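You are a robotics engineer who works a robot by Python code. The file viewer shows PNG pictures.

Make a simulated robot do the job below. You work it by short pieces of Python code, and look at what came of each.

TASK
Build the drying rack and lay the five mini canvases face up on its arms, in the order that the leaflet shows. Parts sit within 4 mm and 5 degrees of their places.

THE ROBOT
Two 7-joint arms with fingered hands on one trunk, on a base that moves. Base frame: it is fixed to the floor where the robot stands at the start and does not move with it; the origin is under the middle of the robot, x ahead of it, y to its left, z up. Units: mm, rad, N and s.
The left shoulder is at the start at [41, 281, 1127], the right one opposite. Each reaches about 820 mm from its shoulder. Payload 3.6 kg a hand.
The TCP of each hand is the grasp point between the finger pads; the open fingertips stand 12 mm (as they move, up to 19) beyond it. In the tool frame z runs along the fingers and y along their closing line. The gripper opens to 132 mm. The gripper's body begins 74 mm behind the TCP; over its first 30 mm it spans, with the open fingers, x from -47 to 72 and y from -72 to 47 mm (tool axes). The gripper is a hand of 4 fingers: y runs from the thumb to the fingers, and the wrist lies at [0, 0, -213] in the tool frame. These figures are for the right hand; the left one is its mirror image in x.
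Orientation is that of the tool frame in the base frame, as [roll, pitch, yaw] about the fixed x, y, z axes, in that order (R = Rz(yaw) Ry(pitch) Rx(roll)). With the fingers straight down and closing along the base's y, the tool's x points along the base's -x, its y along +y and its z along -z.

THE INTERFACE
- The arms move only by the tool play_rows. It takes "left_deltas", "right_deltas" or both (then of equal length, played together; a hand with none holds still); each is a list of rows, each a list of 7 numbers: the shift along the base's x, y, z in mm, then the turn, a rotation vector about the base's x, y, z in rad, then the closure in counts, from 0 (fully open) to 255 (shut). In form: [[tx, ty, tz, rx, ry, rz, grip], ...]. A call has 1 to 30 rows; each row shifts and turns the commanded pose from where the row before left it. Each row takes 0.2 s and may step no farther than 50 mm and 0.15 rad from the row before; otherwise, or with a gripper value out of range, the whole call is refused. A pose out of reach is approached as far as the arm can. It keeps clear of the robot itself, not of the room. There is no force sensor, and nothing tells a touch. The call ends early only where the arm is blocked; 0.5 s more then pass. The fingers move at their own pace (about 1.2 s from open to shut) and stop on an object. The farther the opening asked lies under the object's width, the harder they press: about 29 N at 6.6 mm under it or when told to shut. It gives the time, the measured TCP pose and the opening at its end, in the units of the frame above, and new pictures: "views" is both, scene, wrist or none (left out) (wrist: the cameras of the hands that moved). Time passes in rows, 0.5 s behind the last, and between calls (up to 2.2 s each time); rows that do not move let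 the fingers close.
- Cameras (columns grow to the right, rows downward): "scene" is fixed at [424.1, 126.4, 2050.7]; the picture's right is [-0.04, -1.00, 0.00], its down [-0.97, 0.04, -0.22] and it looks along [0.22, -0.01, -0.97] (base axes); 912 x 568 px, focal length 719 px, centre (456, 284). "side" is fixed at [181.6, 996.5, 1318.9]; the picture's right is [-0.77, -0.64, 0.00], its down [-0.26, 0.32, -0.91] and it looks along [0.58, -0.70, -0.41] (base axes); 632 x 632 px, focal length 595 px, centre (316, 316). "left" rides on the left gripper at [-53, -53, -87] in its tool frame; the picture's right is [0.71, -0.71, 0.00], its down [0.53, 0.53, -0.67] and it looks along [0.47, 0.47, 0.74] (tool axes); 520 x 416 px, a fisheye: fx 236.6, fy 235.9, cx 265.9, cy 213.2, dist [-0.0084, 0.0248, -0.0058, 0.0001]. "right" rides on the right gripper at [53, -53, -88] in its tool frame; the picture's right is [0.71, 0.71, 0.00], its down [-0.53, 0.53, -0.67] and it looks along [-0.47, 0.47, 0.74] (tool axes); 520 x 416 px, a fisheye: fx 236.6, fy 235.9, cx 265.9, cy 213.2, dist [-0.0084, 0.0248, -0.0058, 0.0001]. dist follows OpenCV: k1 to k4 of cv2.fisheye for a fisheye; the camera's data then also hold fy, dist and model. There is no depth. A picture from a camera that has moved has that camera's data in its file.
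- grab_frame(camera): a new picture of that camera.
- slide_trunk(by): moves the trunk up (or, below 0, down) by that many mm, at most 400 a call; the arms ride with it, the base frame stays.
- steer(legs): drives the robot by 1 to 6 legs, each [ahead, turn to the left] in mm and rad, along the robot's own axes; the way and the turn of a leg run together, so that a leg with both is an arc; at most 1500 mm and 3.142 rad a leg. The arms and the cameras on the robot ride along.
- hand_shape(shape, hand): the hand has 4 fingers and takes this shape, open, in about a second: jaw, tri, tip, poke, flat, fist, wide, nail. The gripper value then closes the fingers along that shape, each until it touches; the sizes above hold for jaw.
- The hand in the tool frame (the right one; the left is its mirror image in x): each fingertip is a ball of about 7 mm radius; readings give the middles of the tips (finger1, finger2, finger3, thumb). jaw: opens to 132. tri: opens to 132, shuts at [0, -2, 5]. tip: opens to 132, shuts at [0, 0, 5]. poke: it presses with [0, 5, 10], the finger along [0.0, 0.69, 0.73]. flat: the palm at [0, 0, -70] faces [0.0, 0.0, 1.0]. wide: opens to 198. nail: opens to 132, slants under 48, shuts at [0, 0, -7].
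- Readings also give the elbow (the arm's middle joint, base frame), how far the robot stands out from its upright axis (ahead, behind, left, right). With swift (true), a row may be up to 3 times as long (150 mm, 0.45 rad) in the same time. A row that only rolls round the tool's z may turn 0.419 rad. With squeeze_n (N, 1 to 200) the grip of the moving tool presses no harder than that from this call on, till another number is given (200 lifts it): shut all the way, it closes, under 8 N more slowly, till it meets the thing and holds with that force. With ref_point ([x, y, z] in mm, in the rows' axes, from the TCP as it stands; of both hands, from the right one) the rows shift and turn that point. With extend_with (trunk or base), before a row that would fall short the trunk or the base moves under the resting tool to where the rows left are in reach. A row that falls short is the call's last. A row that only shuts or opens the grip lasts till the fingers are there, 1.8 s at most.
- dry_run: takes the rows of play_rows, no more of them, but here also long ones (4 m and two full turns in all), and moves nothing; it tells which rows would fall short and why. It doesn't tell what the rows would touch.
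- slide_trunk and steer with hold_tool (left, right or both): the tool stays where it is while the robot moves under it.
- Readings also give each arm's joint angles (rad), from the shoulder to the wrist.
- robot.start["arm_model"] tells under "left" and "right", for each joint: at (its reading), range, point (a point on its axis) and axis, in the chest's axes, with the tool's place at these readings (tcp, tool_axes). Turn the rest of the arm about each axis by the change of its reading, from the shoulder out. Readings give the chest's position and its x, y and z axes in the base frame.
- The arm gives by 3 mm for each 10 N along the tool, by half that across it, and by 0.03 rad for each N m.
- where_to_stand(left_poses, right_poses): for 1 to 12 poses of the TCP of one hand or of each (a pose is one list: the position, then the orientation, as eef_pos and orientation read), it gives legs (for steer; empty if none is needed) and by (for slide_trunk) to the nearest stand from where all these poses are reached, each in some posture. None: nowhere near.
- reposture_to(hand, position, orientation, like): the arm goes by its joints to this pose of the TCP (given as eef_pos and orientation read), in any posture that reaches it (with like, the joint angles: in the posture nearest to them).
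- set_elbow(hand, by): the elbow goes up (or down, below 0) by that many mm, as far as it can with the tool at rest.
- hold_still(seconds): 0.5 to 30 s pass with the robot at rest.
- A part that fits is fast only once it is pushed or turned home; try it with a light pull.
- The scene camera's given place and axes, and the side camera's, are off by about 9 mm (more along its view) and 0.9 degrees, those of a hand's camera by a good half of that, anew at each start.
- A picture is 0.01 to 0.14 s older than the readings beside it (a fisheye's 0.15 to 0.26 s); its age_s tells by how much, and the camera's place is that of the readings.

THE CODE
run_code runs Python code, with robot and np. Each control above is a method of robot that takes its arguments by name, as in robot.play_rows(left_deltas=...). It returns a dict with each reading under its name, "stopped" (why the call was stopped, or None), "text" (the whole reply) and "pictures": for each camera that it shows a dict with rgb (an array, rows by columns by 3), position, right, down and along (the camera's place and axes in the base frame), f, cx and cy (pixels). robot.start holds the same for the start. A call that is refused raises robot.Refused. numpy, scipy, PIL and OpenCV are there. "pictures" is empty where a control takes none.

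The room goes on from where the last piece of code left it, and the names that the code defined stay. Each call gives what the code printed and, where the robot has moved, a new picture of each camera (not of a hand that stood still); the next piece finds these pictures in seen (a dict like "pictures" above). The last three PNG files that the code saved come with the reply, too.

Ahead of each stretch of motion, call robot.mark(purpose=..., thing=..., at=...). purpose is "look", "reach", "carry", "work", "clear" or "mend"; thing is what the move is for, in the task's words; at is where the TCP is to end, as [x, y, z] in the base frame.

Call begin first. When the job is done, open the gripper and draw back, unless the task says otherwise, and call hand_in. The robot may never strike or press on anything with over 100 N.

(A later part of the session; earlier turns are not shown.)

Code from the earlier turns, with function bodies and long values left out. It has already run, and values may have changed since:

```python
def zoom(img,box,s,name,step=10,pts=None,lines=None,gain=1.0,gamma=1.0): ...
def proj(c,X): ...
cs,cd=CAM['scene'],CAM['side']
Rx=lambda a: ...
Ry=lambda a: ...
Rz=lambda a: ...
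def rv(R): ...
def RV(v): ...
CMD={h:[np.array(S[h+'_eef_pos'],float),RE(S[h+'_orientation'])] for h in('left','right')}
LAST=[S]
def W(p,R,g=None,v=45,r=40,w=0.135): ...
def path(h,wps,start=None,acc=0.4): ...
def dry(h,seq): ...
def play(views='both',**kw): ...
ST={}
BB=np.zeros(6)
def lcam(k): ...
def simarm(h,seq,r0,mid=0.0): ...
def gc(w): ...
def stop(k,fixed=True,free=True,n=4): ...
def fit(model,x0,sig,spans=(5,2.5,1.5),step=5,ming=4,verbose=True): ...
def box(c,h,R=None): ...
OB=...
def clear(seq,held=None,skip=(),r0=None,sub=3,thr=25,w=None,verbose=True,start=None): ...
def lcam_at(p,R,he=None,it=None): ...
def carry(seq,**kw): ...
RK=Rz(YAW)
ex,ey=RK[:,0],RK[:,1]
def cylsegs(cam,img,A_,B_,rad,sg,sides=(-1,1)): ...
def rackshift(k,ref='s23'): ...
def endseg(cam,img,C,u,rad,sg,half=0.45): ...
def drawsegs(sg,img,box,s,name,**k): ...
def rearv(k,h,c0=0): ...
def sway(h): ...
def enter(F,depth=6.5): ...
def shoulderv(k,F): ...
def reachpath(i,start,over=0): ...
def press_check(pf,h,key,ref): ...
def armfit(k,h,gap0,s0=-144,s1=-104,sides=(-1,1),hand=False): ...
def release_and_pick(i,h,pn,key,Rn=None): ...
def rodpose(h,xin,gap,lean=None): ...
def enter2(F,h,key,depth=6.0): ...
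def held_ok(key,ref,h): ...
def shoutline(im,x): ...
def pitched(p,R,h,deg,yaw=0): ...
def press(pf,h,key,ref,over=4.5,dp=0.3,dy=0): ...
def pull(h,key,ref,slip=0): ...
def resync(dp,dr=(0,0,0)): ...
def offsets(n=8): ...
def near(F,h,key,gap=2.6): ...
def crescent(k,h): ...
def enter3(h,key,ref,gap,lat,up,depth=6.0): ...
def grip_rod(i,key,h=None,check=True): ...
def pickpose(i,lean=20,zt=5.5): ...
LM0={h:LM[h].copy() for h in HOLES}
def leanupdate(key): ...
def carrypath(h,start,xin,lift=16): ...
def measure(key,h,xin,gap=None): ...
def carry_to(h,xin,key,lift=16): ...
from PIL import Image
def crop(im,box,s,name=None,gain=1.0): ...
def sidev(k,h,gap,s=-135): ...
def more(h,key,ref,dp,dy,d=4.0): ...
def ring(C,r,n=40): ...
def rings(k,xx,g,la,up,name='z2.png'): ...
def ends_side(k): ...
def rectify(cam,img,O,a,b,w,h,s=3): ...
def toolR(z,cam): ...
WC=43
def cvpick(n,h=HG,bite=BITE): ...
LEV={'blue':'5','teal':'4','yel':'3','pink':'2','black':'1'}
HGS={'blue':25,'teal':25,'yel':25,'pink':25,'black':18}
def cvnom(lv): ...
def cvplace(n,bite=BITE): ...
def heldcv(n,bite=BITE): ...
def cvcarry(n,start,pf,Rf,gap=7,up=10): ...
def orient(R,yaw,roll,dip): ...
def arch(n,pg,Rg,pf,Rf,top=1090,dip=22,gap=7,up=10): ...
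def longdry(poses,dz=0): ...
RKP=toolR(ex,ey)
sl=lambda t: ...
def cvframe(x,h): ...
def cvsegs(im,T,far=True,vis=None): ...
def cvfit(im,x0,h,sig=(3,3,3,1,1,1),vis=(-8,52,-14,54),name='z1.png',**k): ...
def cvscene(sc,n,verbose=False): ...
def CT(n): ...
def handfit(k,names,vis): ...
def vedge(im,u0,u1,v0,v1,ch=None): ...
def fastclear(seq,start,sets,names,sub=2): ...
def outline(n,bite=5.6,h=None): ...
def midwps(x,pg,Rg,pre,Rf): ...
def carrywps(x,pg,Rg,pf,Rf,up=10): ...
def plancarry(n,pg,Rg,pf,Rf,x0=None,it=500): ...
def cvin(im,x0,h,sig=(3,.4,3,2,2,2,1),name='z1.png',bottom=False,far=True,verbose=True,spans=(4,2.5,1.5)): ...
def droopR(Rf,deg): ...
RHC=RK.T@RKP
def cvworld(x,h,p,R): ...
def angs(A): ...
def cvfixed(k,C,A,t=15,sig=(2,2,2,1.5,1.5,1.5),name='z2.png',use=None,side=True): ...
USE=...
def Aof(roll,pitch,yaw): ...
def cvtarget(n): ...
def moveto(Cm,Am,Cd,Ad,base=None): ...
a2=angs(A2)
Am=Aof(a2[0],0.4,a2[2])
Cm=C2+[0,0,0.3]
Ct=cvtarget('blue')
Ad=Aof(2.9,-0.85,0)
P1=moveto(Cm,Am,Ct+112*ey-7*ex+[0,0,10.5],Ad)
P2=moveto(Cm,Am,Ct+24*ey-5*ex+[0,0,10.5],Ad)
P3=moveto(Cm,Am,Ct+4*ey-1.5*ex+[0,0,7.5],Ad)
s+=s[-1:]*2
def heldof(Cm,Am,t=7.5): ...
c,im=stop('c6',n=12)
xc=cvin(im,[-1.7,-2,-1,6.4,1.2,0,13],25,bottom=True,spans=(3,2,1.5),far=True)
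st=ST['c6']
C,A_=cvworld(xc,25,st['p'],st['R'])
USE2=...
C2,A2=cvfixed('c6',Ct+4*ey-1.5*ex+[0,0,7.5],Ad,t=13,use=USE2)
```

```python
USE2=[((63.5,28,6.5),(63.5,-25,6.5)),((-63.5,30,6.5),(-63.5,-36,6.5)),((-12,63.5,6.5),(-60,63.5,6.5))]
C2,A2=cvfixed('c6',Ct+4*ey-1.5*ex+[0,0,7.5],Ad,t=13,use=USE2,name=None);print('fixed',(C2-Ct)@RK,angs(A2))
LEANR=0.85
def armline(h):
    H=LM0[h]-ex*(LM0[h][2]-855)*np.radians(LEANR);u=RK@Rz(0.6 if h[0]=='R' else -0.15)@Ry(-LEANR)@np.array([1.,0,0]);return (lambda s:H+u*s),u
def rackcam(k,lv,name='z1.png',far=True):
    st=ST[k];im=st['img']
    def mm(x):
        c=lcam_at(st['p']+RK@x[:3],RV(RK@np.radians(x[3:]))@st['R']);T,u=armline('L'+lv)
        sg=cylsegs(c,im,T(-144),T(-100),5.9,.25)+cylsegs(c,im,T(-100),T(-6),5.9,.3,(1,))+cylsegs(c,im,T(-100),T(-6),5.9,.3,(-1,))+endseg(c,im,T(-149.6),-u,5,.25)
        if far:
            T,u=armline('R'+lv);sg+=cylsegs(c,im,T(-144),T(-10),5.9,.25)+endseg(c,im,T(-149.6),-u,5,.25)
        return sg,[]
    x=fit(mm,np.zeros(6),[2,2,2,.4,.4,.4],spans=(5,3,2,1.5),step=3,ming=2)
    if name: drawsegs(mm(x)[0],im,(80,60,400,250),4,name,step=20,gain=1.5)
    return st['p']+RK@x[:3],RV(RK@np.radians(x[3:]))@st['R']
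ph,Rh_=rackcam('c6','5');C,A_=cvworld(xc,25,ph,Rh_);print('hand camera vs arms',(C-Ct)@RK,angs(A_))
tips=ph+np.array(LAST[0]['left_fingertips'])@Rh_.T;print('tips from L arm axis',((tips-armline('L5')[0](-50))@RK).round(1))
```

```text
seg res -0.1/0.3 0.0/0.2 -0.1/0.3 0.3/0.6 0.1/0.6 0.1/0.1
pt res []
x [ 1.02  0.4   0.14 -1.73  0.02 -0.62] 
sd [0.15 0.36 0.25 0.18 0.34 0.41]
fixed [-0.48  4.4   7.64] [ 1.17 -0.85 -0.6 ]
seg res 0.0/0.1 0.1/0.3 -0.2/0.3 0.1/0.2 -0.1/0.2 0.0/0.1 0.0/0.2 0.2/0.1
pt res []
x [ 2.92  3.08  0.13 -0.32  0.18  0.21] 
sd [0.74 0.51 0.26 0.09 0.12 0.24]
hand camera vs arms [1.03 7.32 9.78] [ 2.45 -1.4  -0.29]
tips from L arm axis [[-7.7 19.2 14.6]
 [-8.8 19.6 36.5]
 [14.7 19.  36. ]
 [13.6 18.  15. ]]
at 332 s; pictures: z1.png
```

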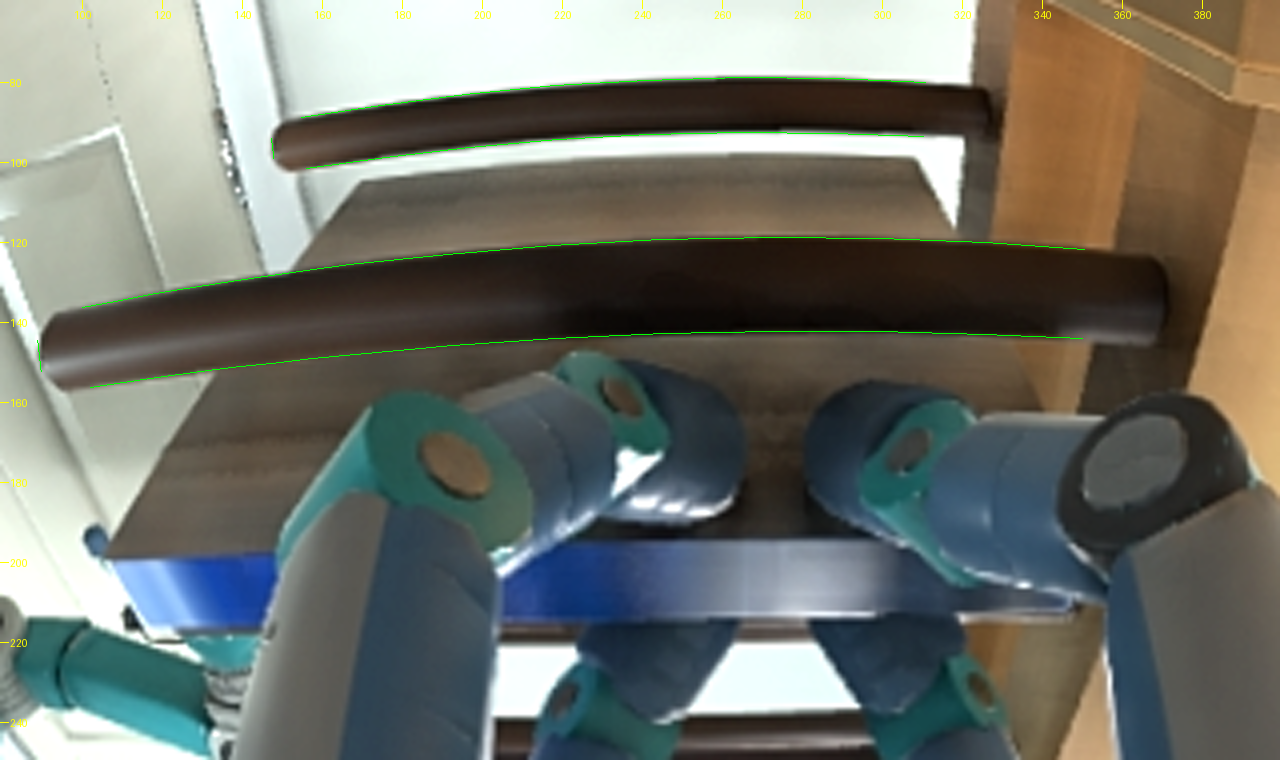

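```python
def setdown(dx,dy,dz,yaw,pitch,untilt,Cm):
    """dx,dy: shift of the canvas middle; dz: of the TCP; turns in degrees"""
    p0,R0=CMD['left'][0].copy(),CMD['left'][1].copy();dR=RK@RV(np.radians([0,pitch,yaw]))@RK.T
    p1=Cm+dR@(p0-Cm)+dx*ex+dy*ey;R1=dR@R0
    seq=[(p0+(p1-p0)*.75+[0,0,dz*.15],R1,255),(p1+[0,0,dz*.42],R1,255),(p1+[0,0,dz*.72],droopR(R1,-untilt*.4),255),(p1+[0,0,dz],droopR(R1,-untilt),255)]
    return seq+seq[-1:]*2
s=setdown(0,-3.5,-11.8,0.5,0.25,2.0,C2)
f2=clear(s,w=16,thr=22)
r=carry(s);c,im=stop('c7',n=12,free=False)
xc=cvin(im,[-1.7,-1.3,0,2,1.2,0,13],25,bottom=True,spans=(6,3,2,1.5),far=True,name=None)
ph,Rh_=rackcam('c7','5');C,A_=cvworld(xc,25,ph,Rh_);print('hand camera vs arms',(C-Ct)@RK,angs(A_))
C2,A2=cvfixed('c7',Ct+0.7*ey,Aof(0,-.85,0),t=13,use=USE2);print('fixed',(C2-Ct)@RK,angs(A2))
```

```text
rows 6 {('hand', 'table'): (11.7, 3), ('hand', 'block'): (11.9, 3), ('hand', 'armL5'): (-0.7, 3), ('hand', 'armL4'): (9.5, 0), ('arm', 'table'): (38.7, 2), ('arm', 'holder'): (35.6, 2), ('arm', 'railF'): (22.4, 2)} 
 margins [1.76 1.09 1.01 0.98 0.67 1.05 0.51] ikerr 0.0 qend [ 0.64  0.7  -1.56  1.02 -2.14 -0.94  2.47] elbow [ 648.  488. 1166.]
log 136 rows 6
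left t 333.4 stop None cmd [701.02 112.49 936.49] read-cmd [ 2.28 -0.39  0.41] rot mrad [-1.39  2.03 -0.05] w 18.1
  cam in cmd tool [-50.75 -56.1  -86.9 ] fk-cmd [ 1.75 -0.55  2.11]
  q [ 0.62  0.7  -1.49  1.02 -2.2  -0.92  2.5 ] elbow [644.2, 493.9, 1161.8] chest [190.3, 315.0, 1361.5]
seg res 0.1/0.7 -0.3/0.1 -0.2/0.8 0.3/0.6 -1.4/0.1 -0.8/0.7 -0.9/1.0 0.7/0.5 0.4/0.0
pt res []
x [-5.82  1.8   6.75 -0.56  5.32  2.87 11.93] 
sd [0.37 0.31 0.59 0.13 0.27 0.21 0.14]
seg res -0.3/0.5 0.5/1.0 0.6/1.1 -0.3/1.1 0.7/0.7 0.5/1.0 -0.5/0.9 -0.6/0.4
pt res []
x [-4.42 -1.66  1.51 -0.33 -0.74  1.92] 
sd [1.11 0.73 0.43 0.15 0.21 0.39]
hand camera vs arms [-1.21  3.77 -0.58] [-2.05 -4.71 -1.74]
seg res 0.4/0.3 -0.3/0.3 0.0/0.2 0.2/0.5 -0.1/0.7 0.6/0.9
pt res []
x [-1.18  0.16 -4.32  0.44  0.46 -1.11] 
sd [0.19 0.35 0.43 0.27 0.47 0.42]
fixed [-1.18  0.86 -4.32] [ 0.43 -0.39 -1.12]
at 333 s; pictures: scene, left, side, z1.png, z2.png
```

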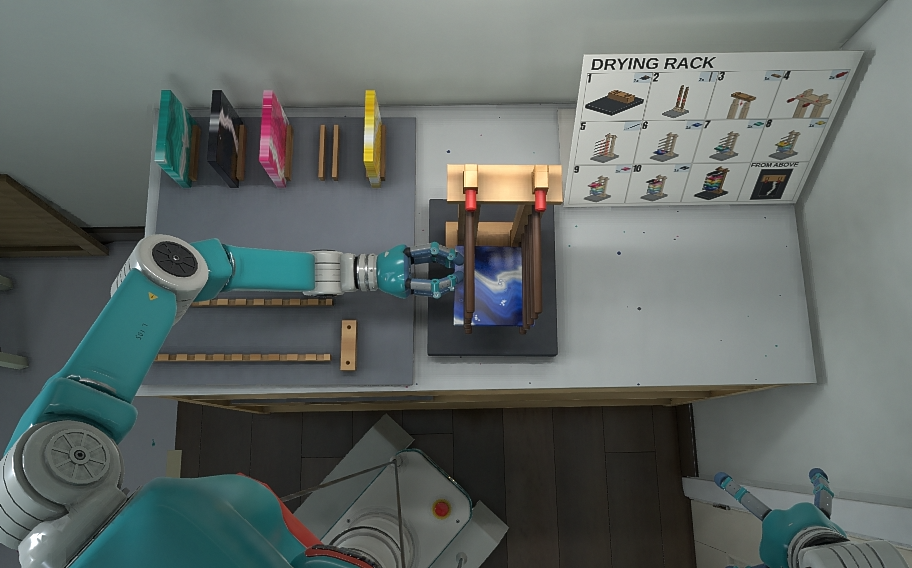

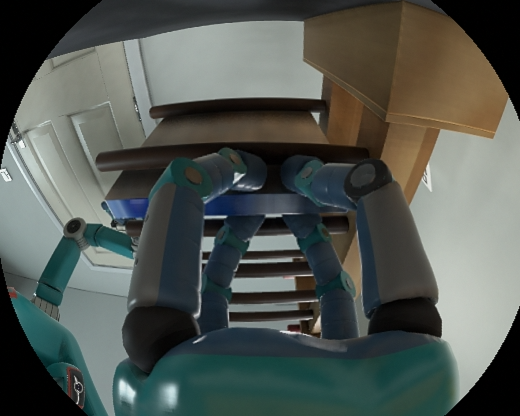

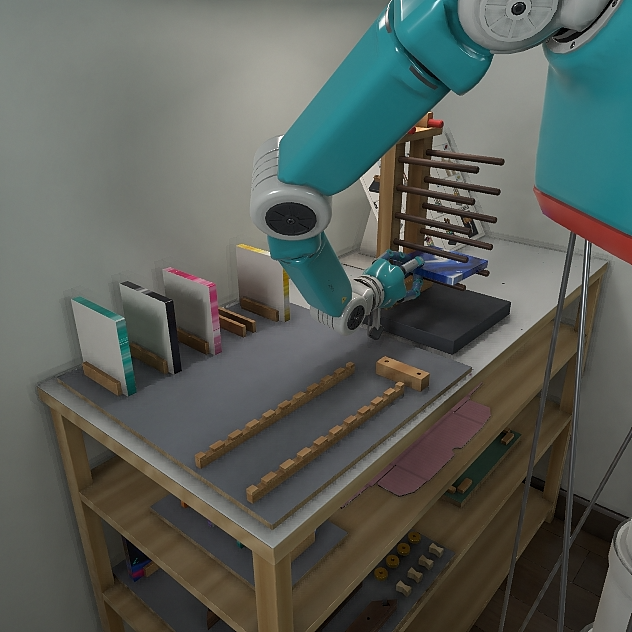

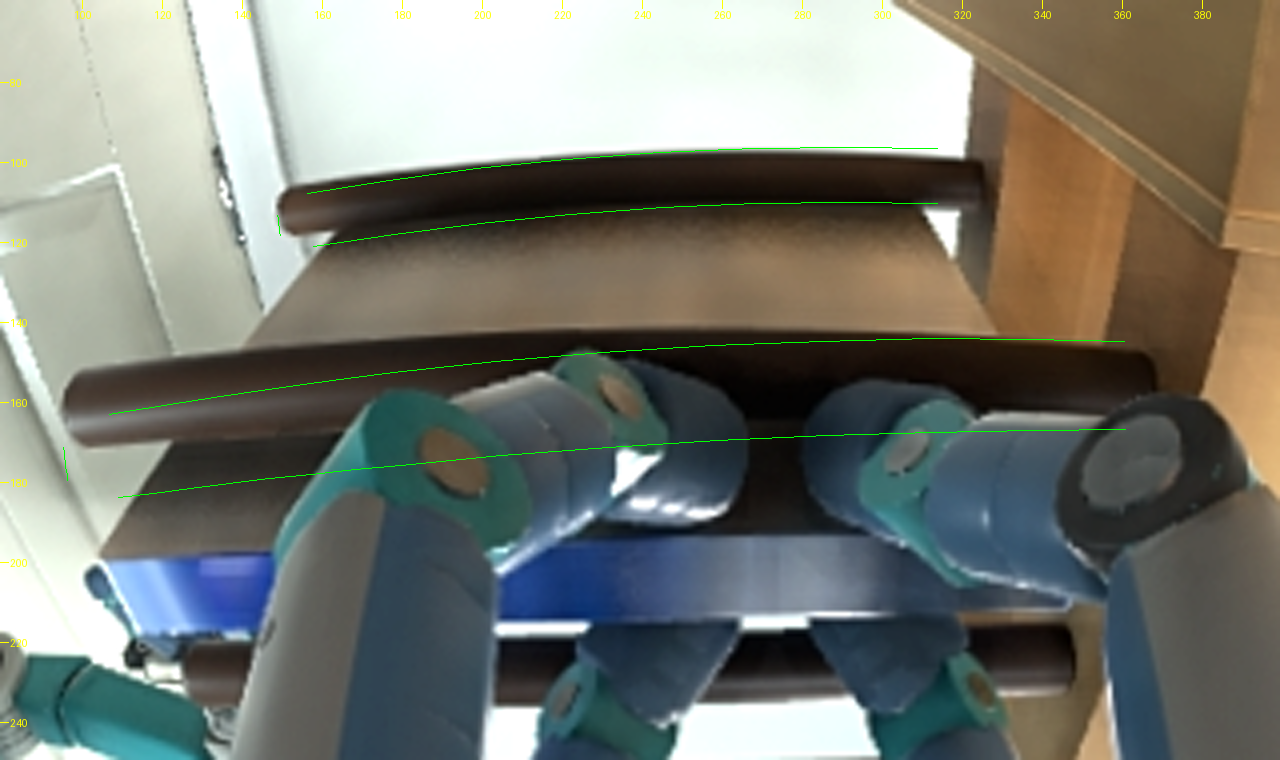

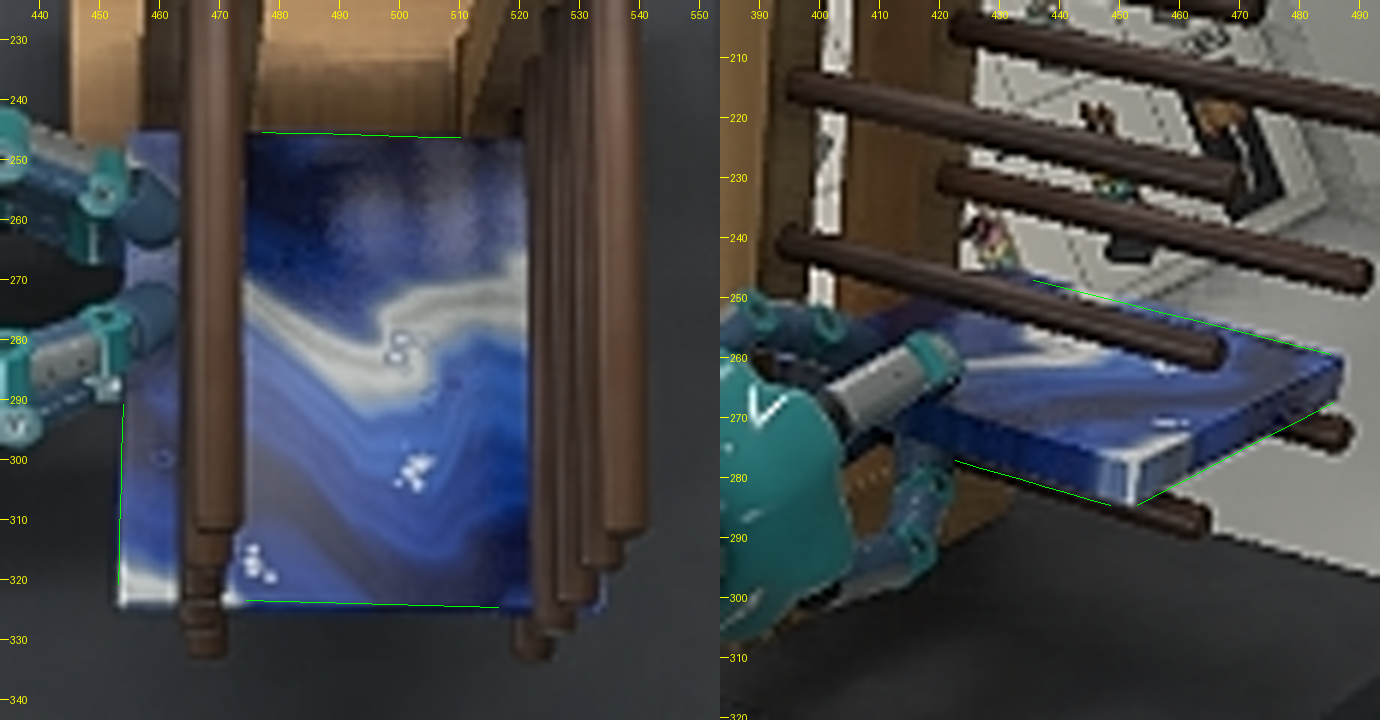

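```python
def cvtop(sc,n,t=15,x0=(0,0,0),name='z2.png',dz=0,roll=0,verbose=True,grip=False):
    Ct=cvtarget(n)
    def mm(x):
        Q=Aof(roll,-LEANR,x[2]);O=Ct+RK@[x[0],x[1],dz];T=lambda a,b:O+Q@np.array([a,b,t/2]);e=63.5
        S_=lambda a,b:(cs,sc,T(*a),T(*b),.2)
        sg=[S_((-e,30),(-e,-36)),S_((-e,61),(-e,52)),S_((-8 if grip else 58,e),(-60,e))]
        if n!='black': sg+=[S_((e,28),(e,-22)),S_((e,61),(e,53))]
        return sg,[]
    x=fit(mm,x0,[3,3,2],spans=(3,2,1.2),step=2,ming=2,verbose=verbose)
    if name: u,v=proj(cs,Ct).astype(int);drawsegs(mm(x)[0],sc,(u-60,v-62,u+60,v+62),8,name,gain=1.4)
    return x
xt=cvtop(ST['c7']['sc'],'blue',t=13,grip=True)
xt6=cvtop(ST['c6']['sc'],'blue',t=13,grip=True,dz=9.5,roll=2.3,name=None,x0=(0,4,0))
# reference: the rack's own features in the same picture
c=lcam('c7');st=ST['c7']
zoom(st['img'],(280,85,380,185),9,'z1.png',gain=1.6,pts=[proj(c,armline(h)[0](0)) for h in('L5','R5')])
for h in ('L5','R5'): print(h,'end predicted v',proj(cs,armline(h)[0](-149.6)+[0,0,-4.8]).round(2))
print(vedge(st['sc'],464,468,329,337),vedge(st['sc'],521,524,329,337))
```

```text
seg res -0.1/0.3 0.0/0.0 -0.1/0.3 0.1/0.3 -0.2/0.0
pt res []
x [-2.11  1.21 -0.51] 
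sd [0.13 0.24 0.22]
seg res 0.0/0.1 0.0/0.0 -0.1/0.4 -0.1/0.1 0.0/0.5
pt res []
x [-0.89  5.16  0.29] 
sd [0.12 0.25 0.21]
L5 end predicted v [465.72 333.42]
R5 end predicted v [523.39 333.71]
333.34 333.77
at 333 s; pictures: z2.png, z1.png
```

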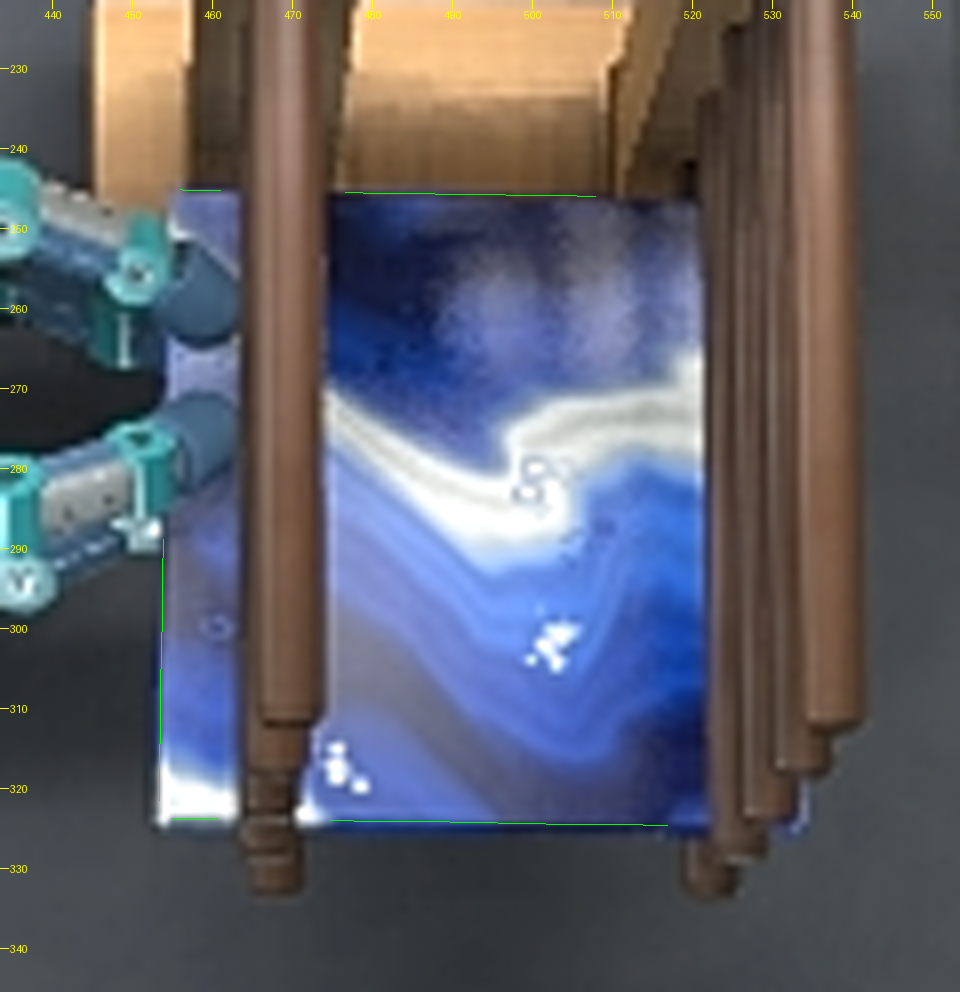

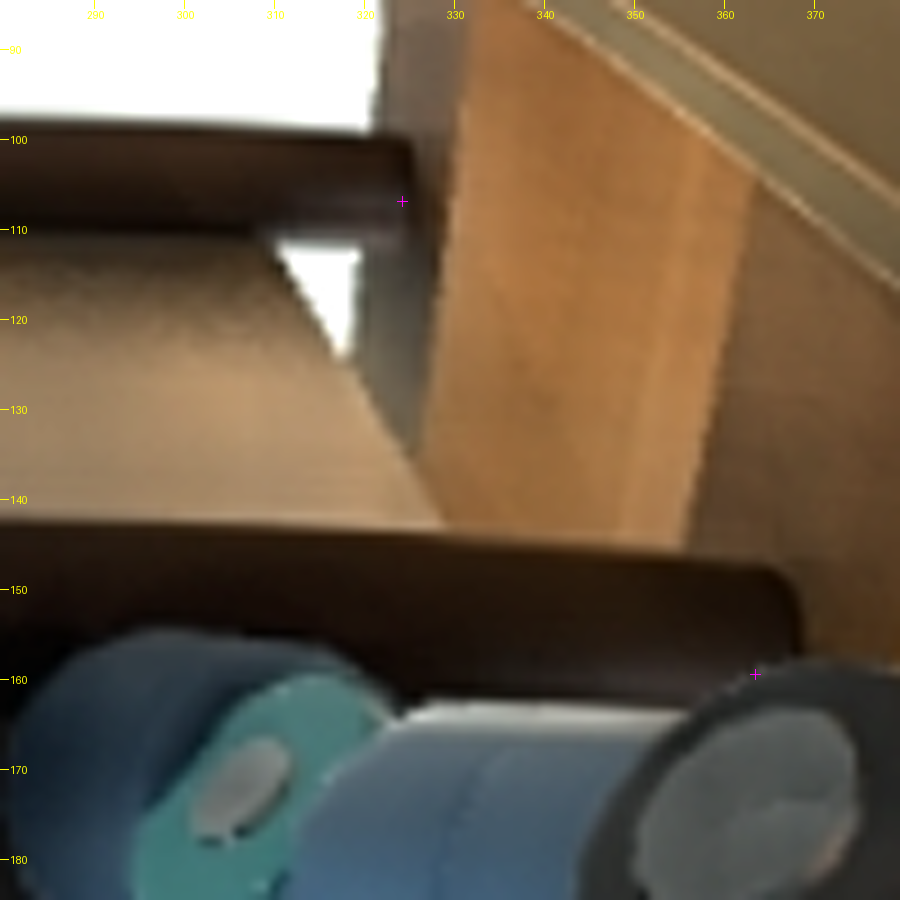

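```python
p0,R0=CMD['left'][0].copy(),CMD['left'][1].copy();dR=Rz(0.4);p1=Ct+dR@(p0-Ct)+2.2*ex-0.5*ey;R1=dR@R0
robot.mark(purpose='mend',thing='blue canvas',at=list(map(float,p1)))
s=[(p0+[0,0,4.5],droopR(R0,3),255),(p1+[0,0,5],droopR(R1,3),255),(p1+[0,0,3.5],droopR(R1,2),255),(p1+[0,0,0.3],R1,255)];s+=s[-1:]*2
f2=clear(s,w=16,thr=15)
r=carry(s);c,im=stop('c8',n=12,free=False)
xt=cvtop(ST['c8']['sc'],'blue',t=13,grip=True)
```

```text
rows 6 {('hand', 'table'): (10.6, 0), ('hand', 'block'): (11.6, 3), ('hand', 'armL5'): (-1.1, 3), ('hand', 'armL4'): (12.2, 1), ('arm', 'table'): (33.2, 0), ('arm', 'holder'): (31.3, 0), ('arm', 'railF'): (17.0, 0)} 
 margins [1.76 1.07 1.01 0.94 0.66 1.02 0.5 ] ikerr 0.0 qend [ 0.64  0.7  -1.56  1.02 -2.13 -0.94  2.47] elbow [ 648.  487. 1165.]
log 137 rows 6
left t 335.1 stop None cmd [702.77 112.07 936.79] read-cmd [ 2.73 -1.97  1.21] rot mrad [-2.77  1.   -0.47] w 18.0
  cam in cmd tool [-50.92 -55.23 -86.26] fk-cmd [ 3.04 -0.56  3.19]
  q [ 0.62  0.7  -1.49  1.02 -2.2  -0.91  2.49] elbow [644.2, 493.9, 1161.8] chest [190.3, 315.0, 1361.5]
seg res 0.3/0.4 -0.1/0.2 -0.1/0.4 -0.1/0.1 -0.1/0.0
pt res []
x [ 0.38 -0.1   0.47] 
sd [0.14 0.26 0.24]
at 335 s; pictures: scene, side, z2.png
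```

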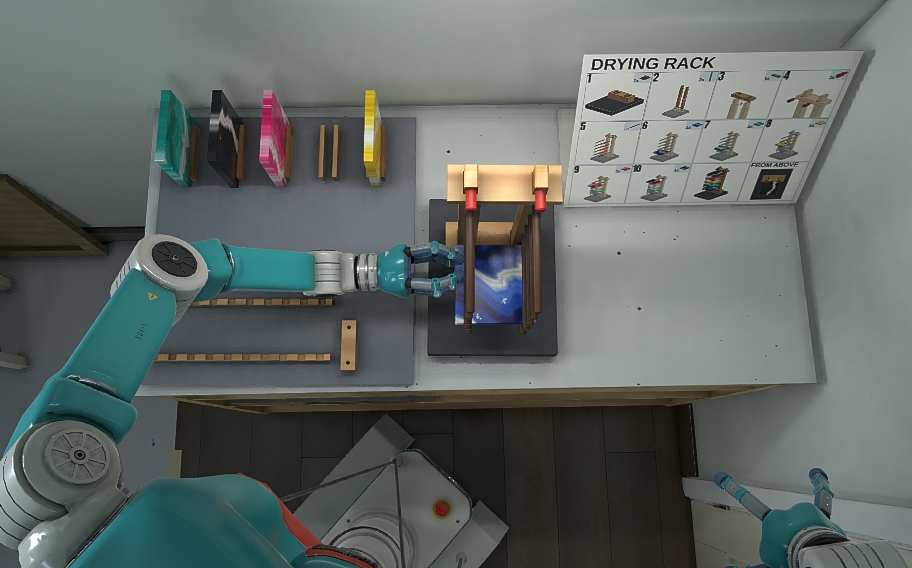

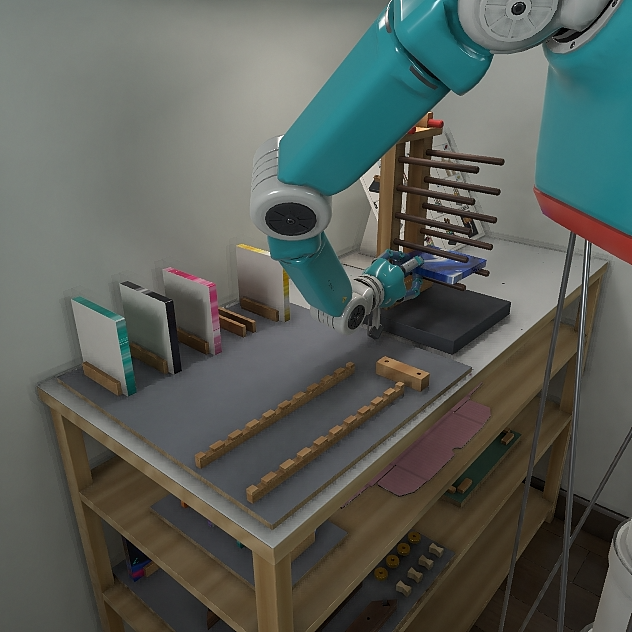

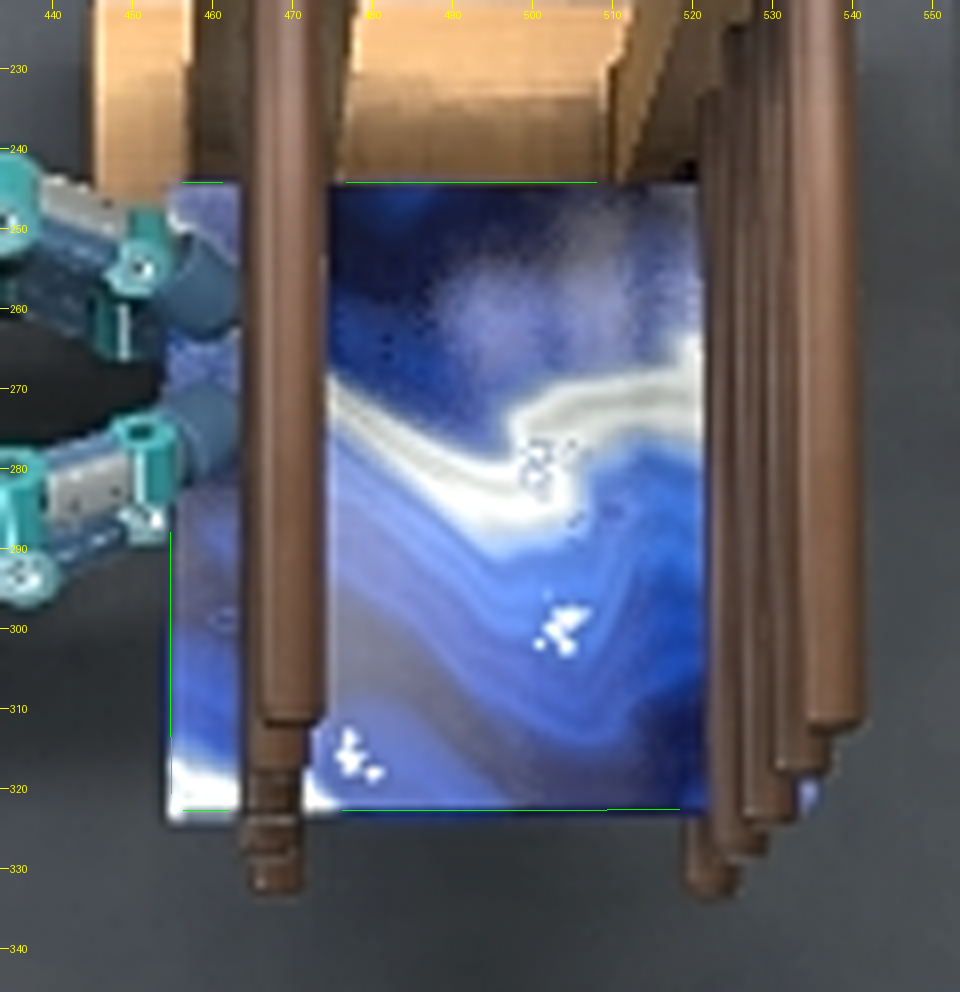

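```python
OB['cvblue']=box(cvtarget('blue'),[63.5,63.5,7.5])
def cvpick(n,h=None):
    return CT(n)(1.3,0,h or HGS[n])-np.array([2.3,-0.4,0.0]),RKP      # with the arm's offset found at the blue one
def cvreach(n,start,back=24,zmid=985,dip=10,dx=-35):
    p,R,g=start;pg,Rg=cvpick(n);w0=p-213*R[:,2];w1=pg-(back+30)*ex-213*Rg[:,2]
    wp=[W(p+22*ey+[0,0,1.5],R,gc(WC),v=18,r=10),W(p+70*ey+[0,0,16 if p[2]<zmid else 0],orient(Rg,88,88,2),r=35)]
    w0=wp[-1]['p']-213*wp[-1]['R'][:,2]
    for t,yaw,roll,dp in [(.33,60,60,1),(.7,28,28,1)]:
        Rm=orient(Rg,yaw,roll,dp*dip);w=w0+(w1-w0)*t+dx*np.sin(np.pi*t)*ex;q=w+213*Rm[:,2];q[2]=max(zmid-(t-.33)*70,p[2]+(pg[2]+30-p[2])*(t+.1));wp.append(W(q,Rm,r=80,w=.14))
    wp+=[W(pg-(back+32)*ex+[0,-3,10],orient(Rg,3,3,2),r=40,w=.14),W(pg-(back+14)*ex,Rg,v=30,r=8),W(pg-back*ex,Rg,v=18)]
    return path('left',wp,start=start)
p0,R0=CMD['left'][0].copy(),CMD['left'][1].copy();rel=[(p0,R0,gc(WC))]
s=cvreach('teal',rel[-1]);f=clear(s,start=rel[-1],thr=28)
print(dry('left',rel+s+s[-1:]*2))
for q,a in zip(s,simarm('left',s,LAST[0],0)): print(q[0].round(),q[1][:,2].round(2),a[0].round(2))
```

```text
rows 20 {('hand', 'table'): (12.2, 0), ('hand', 'block'): (8.2, 0), ('hand', 'postL'): (15.8, 0), ('hand', 'armL5'): (3.2, 0), ('hand', 'armL4'): (10.2, 0), ('hand', 'cvblue'): (4.6, 0), ('arm', 'table'): (23.7, 18), ('arm', 'holder'): (38.8, 0), ('arm', 'railF'): (8.4, 19), ('arm', 'railN'): (22.8, 17), ('hand', 'teal'): (16.1, 19), ('hand', 'railF'): (18.4, 19)} 
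 margins [1.04 1.11 1.05 0.7  0.68 0.64 0.52] ikerr 0.0 qend [-0.05  1.02 -1.03  1.22 -1.05 -1.32  0.38] elbow [ 576.  688. 1179.]
every row is in reach
[703. 119. 937.] [-0.   -1.    0.02] [ 0.6   0.71 -1.49  1.04 -2.2  -0.92  2.49]
[704. 136. 939.] [-0.   -1.    0.02] [ 0.58  0.76 -1.49  1.09 -2.2  -0.92  2.47]
[706. 176. 951.] [ 0.01 -1.   -0.03] [ 0.54  0.91 -1.48  1.28 -2.18 -0.86  2.39]
[715. 203. 960.] [ 0.1  -0.99 -0.09] [ 0.47  1.02 -1.4   1.44 -2.08 -0.77  2.19]
[723. 222. 966.] [ 0.19 -0.97 -0.12] [ 0.38  1.08 -1.3   1.55 -1.96 -0.69  1.96]
[732. 242. 972.] [ 0.28 -0.95 -0.15] [ 0.29  1.12 -1.21  1.64 -1.82 -0.65  1.71]
[741. 263. 977.] [ 0.38 -0.91 -0.17] [ 0.2   1.15 -1.13  1.71 -1.67 -0.64  1.47]
[750. 286. 979.] [ 0.47 -0.86 -0.19] [ 0.13  1.18 -1.07  1.77 -1.53 -0.67  1.24]
[760. 312. 978.] [ 0.55 -0.81 -0.2 ] [ 0.08  1.2  -1.05  1.8  -1.41 -0.73  1.06]
[771. 339. 975.] [ 0.63 -0.74 -0.21] [ 0.03  1.21 -1.03  1.81 -1.33 -0.8   0.91]
[781. 369. 970.] [ 0.71 -0.67 -0.21] [-0.01  1.22 -1.02  1.81 -1.27 -0.88  0.79]
[791. 398. 965.] [ 0.78 -0.6  -0.2 ] [-0.04  1.22 -1.02  1.79 -1.23 -0.96  0.69]
[801. 429. 959.] [ 0.84 -0.51 -0.19] [-0.07  1.21 -1.01  1.76 -1.19 -1.04  0.61]
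[810. 461. 953.] [ 0.89 -0.43 -0.17] [-0.1   1.2  -1.01  1.71 -1.17 -1.11  0.54]
[818. 495. 946.] [ 0.93 -0.34 -0.14] [-0.13  1.18 -1.    1.65 -1.14 -1.18  0.48]
[826. 529. 939.] [ 0.96 -0.25 -0.11] [-0.15  1.15 -0.99  1.58 -1.12 -1.24  0.44]
[834. 563. 931.] [ 0.99 -0.16 -0.07] [-0.16  1.12 -0.99  1.48 -1.11 -1.3   0.4 ]
[847. 589. 922.] [ 1.   -0.07 -0.02] [-0.14  1.05 -0.98  1.34 -1.09 -1.33  0.37]
[864. 591. 916.] [ 1.   -0.04  0.  ] [-0.09  1.01 -0.98  1.24 -1.08 -1.31  0.36]
[871. 590. 916.] [ 1.   -0.04 -0.  ] [-0.08  1.01 -0.98  1.22 -1.08 -1.3   0.36]
at 335 s; pictures: scene, side
```

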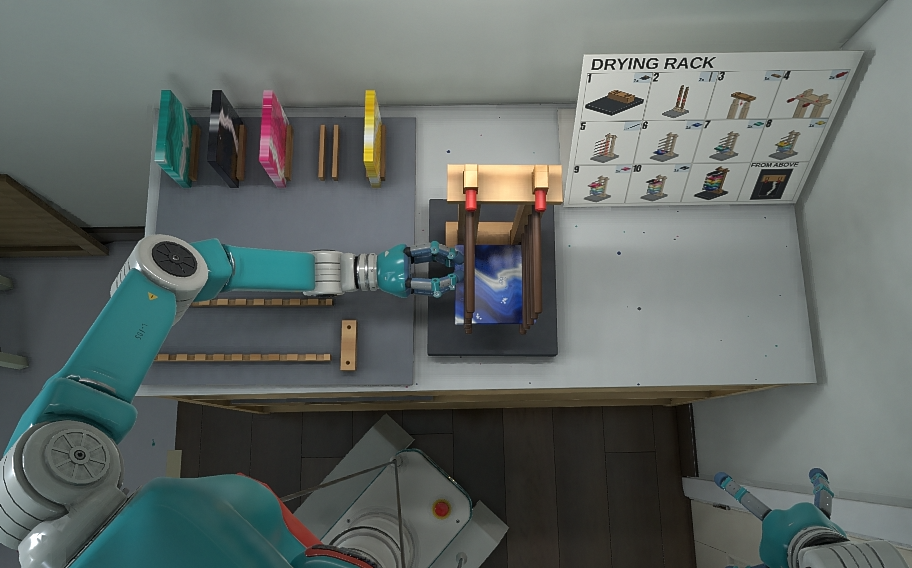

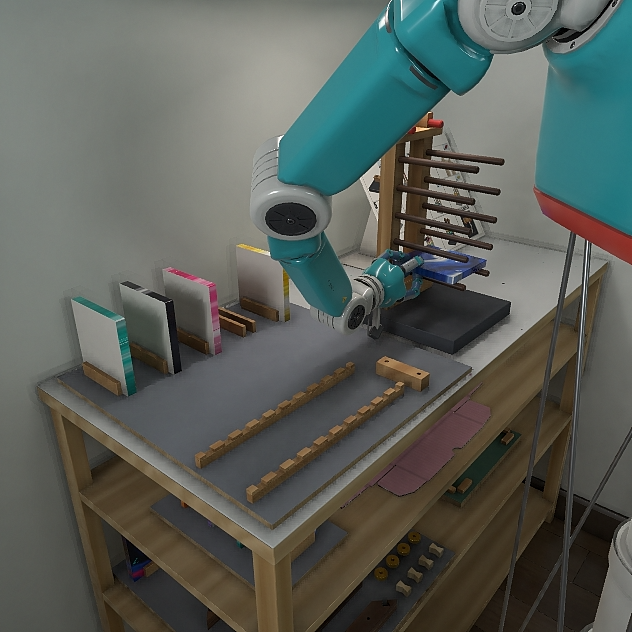

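```python
robot.mark(purpose='clear',thing='blue canvas',at=list(map(float,s[2][0])))
r=play(left=rel);c,im=stop('c9',n=12,free=False)
xt=cvtop(ST['c9']['sc'],'blue',t=15,grip=True)
print('strip',vedge(im,268,280,183,199),vedge(im,268,280,207,222),r['left_gripper_width'])
zoom(im,(90,80,400,290),4,'z1.png',step=20,gain=1.5)
```

```text
log 138 rows 1
left t 336.6 stop None cmd [702.77 112.07 936.79] read-cmd [ 2.53 -2.37  1.01] rot mrad [-1.37  0.02  1.97] w 44.3
  cam in cmd tool [-51.13 -55.16 -85.87] fk-cmd [ 1.34 -1.03  2.43]
  q [ 0.62  0.7  -1.49  1.02 -2.2  -0.91  2.49] elbow [644.6, 488.7, 1161.9] chest [190.3, 314.9, 1361.5]
seg res 0.2/0.3 0.0/0.0 -0.1/0.4 -0.1/0.1 0.2/0.4
pt res []
x [0.02 0.48 1.51] 
sd [0.13 0.25 0.22]
strip 188.61 213.64 44.3
at 337 s; pictures: scene, left, side, z2.png, z1.png
```

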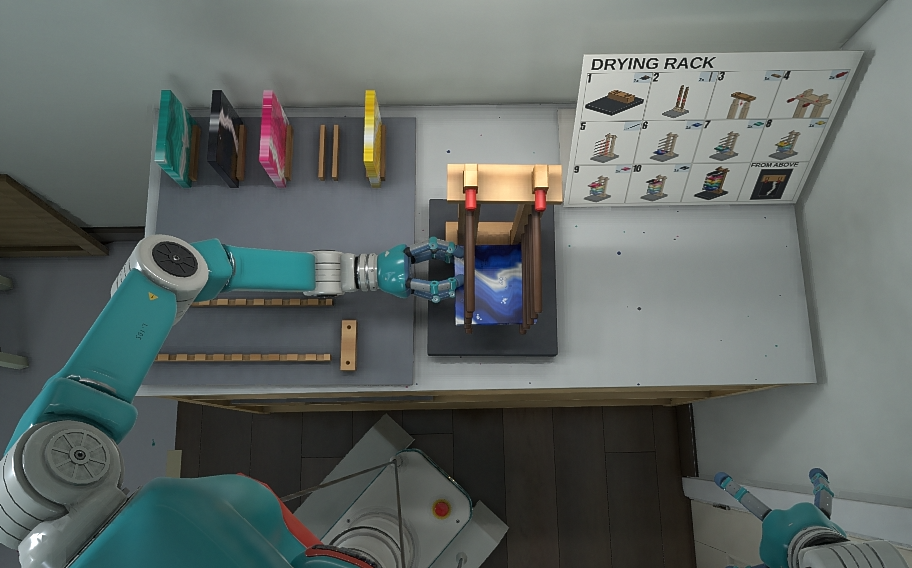

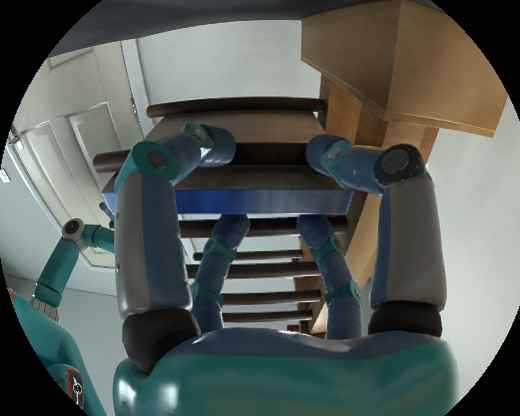

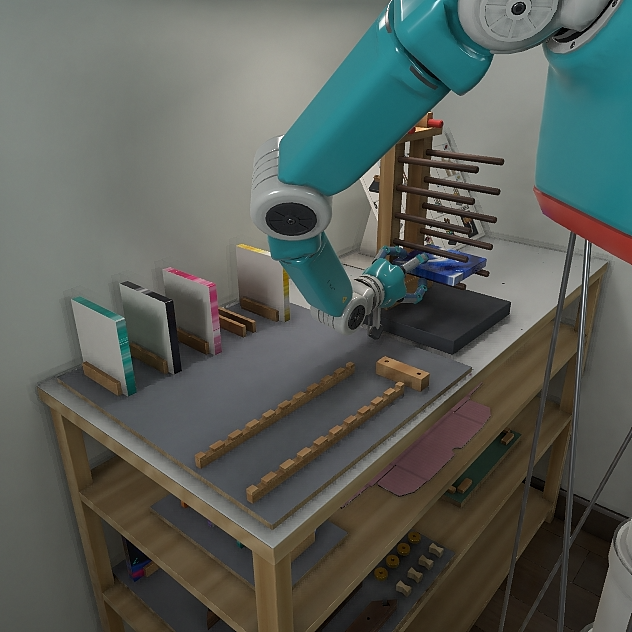

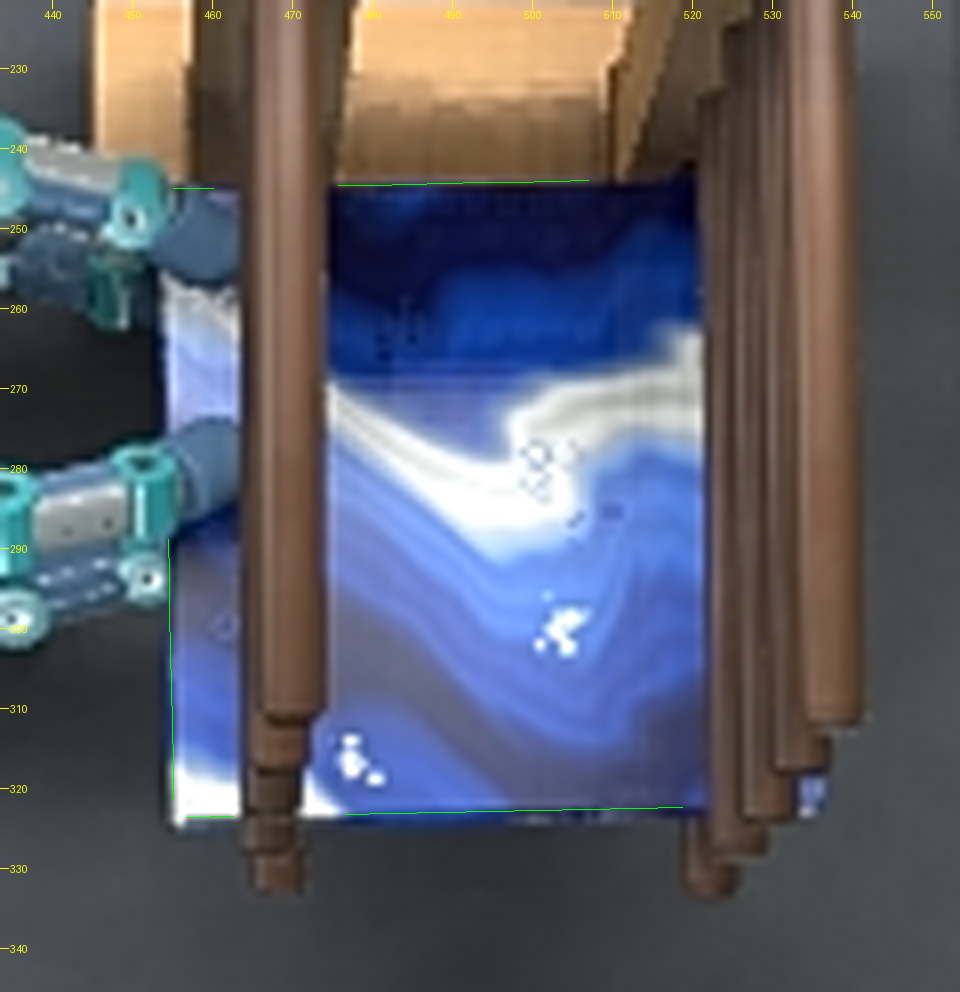

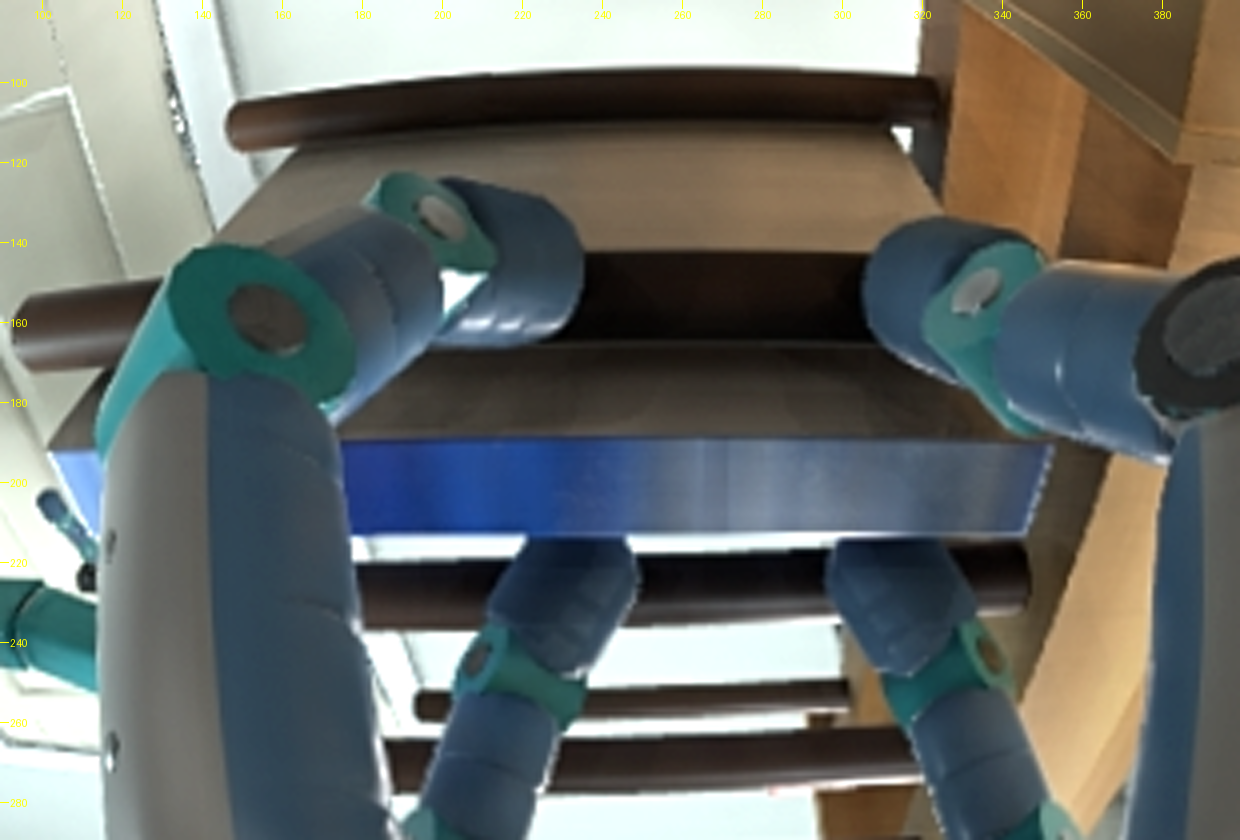

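```python
robot.mark(purpose='reach',thing='teal canvas',at=list(map(float,cvpick('teal')[0])))
r=play(left=s+s[-1:]*2);c,im=stop('t0',n=10);rackshift('t0','s44')
print('blue',cvtop(ST['t0']['sc'],'blue',verbose=False))
st=ST['t0'];print('by arm',(CT('teal')(0,0,25)-st['pr'])@RK)
vis={'teal':{(0,7.5):(8,36),(0,-7.5):(-20,54),(127,7.5):(-30,60)},'black':{(0,7.5):(-2,55),(0,-7.5):(-2,55)}}
xh=handfit('t0',['teal','black'],vis)
ph=st['pc']+BB[:3]+RK@xh[:3];print('edge from TCP',(CT('teal')(0,0,25)-ph)@RK)
```

```text
log 139 rows 22
left t 341.5 stop None cmd [871.3  590.3  916.15] read-cmd [ 3.   -1.1  -0.25] rot mrad [ 2.34 -1.37 -3.84] w 43.0
  cam in cmd tool [-52.55 -54.32 -83.64] fk-cmd [ 3.06 -1.09  3.08]
  q [-0.09  1.01 -0.95  1.23 -1.1  -1.28  0.35] elbow [567.2, 693.0, 1175.2] chest [190.1, 315.1, 1360.8]
shift px: left top [0.16 3.07] right top [0.1  3.02] slab [-0.48 -0.55] [-0.68  4.18]
blue [-0.17  0.83  1.47]
by arm [21.98  0.66  0.25]
seg res -0.2/0.0 0.3/0.3 0.0/0.2 -0.3/0.2 0.2/0.3 0.0/0.2
pt res []
x [ 0.93 -0.62 -0.98  0.13  0.13 -0.14] 
sd [0.18 0.13 0.59 0.22 0.27 0.06]
edge from TCP [23.61  0.82  0.78]
at 342 s; pictures: scene, left, side, z2.png, z1.png
```

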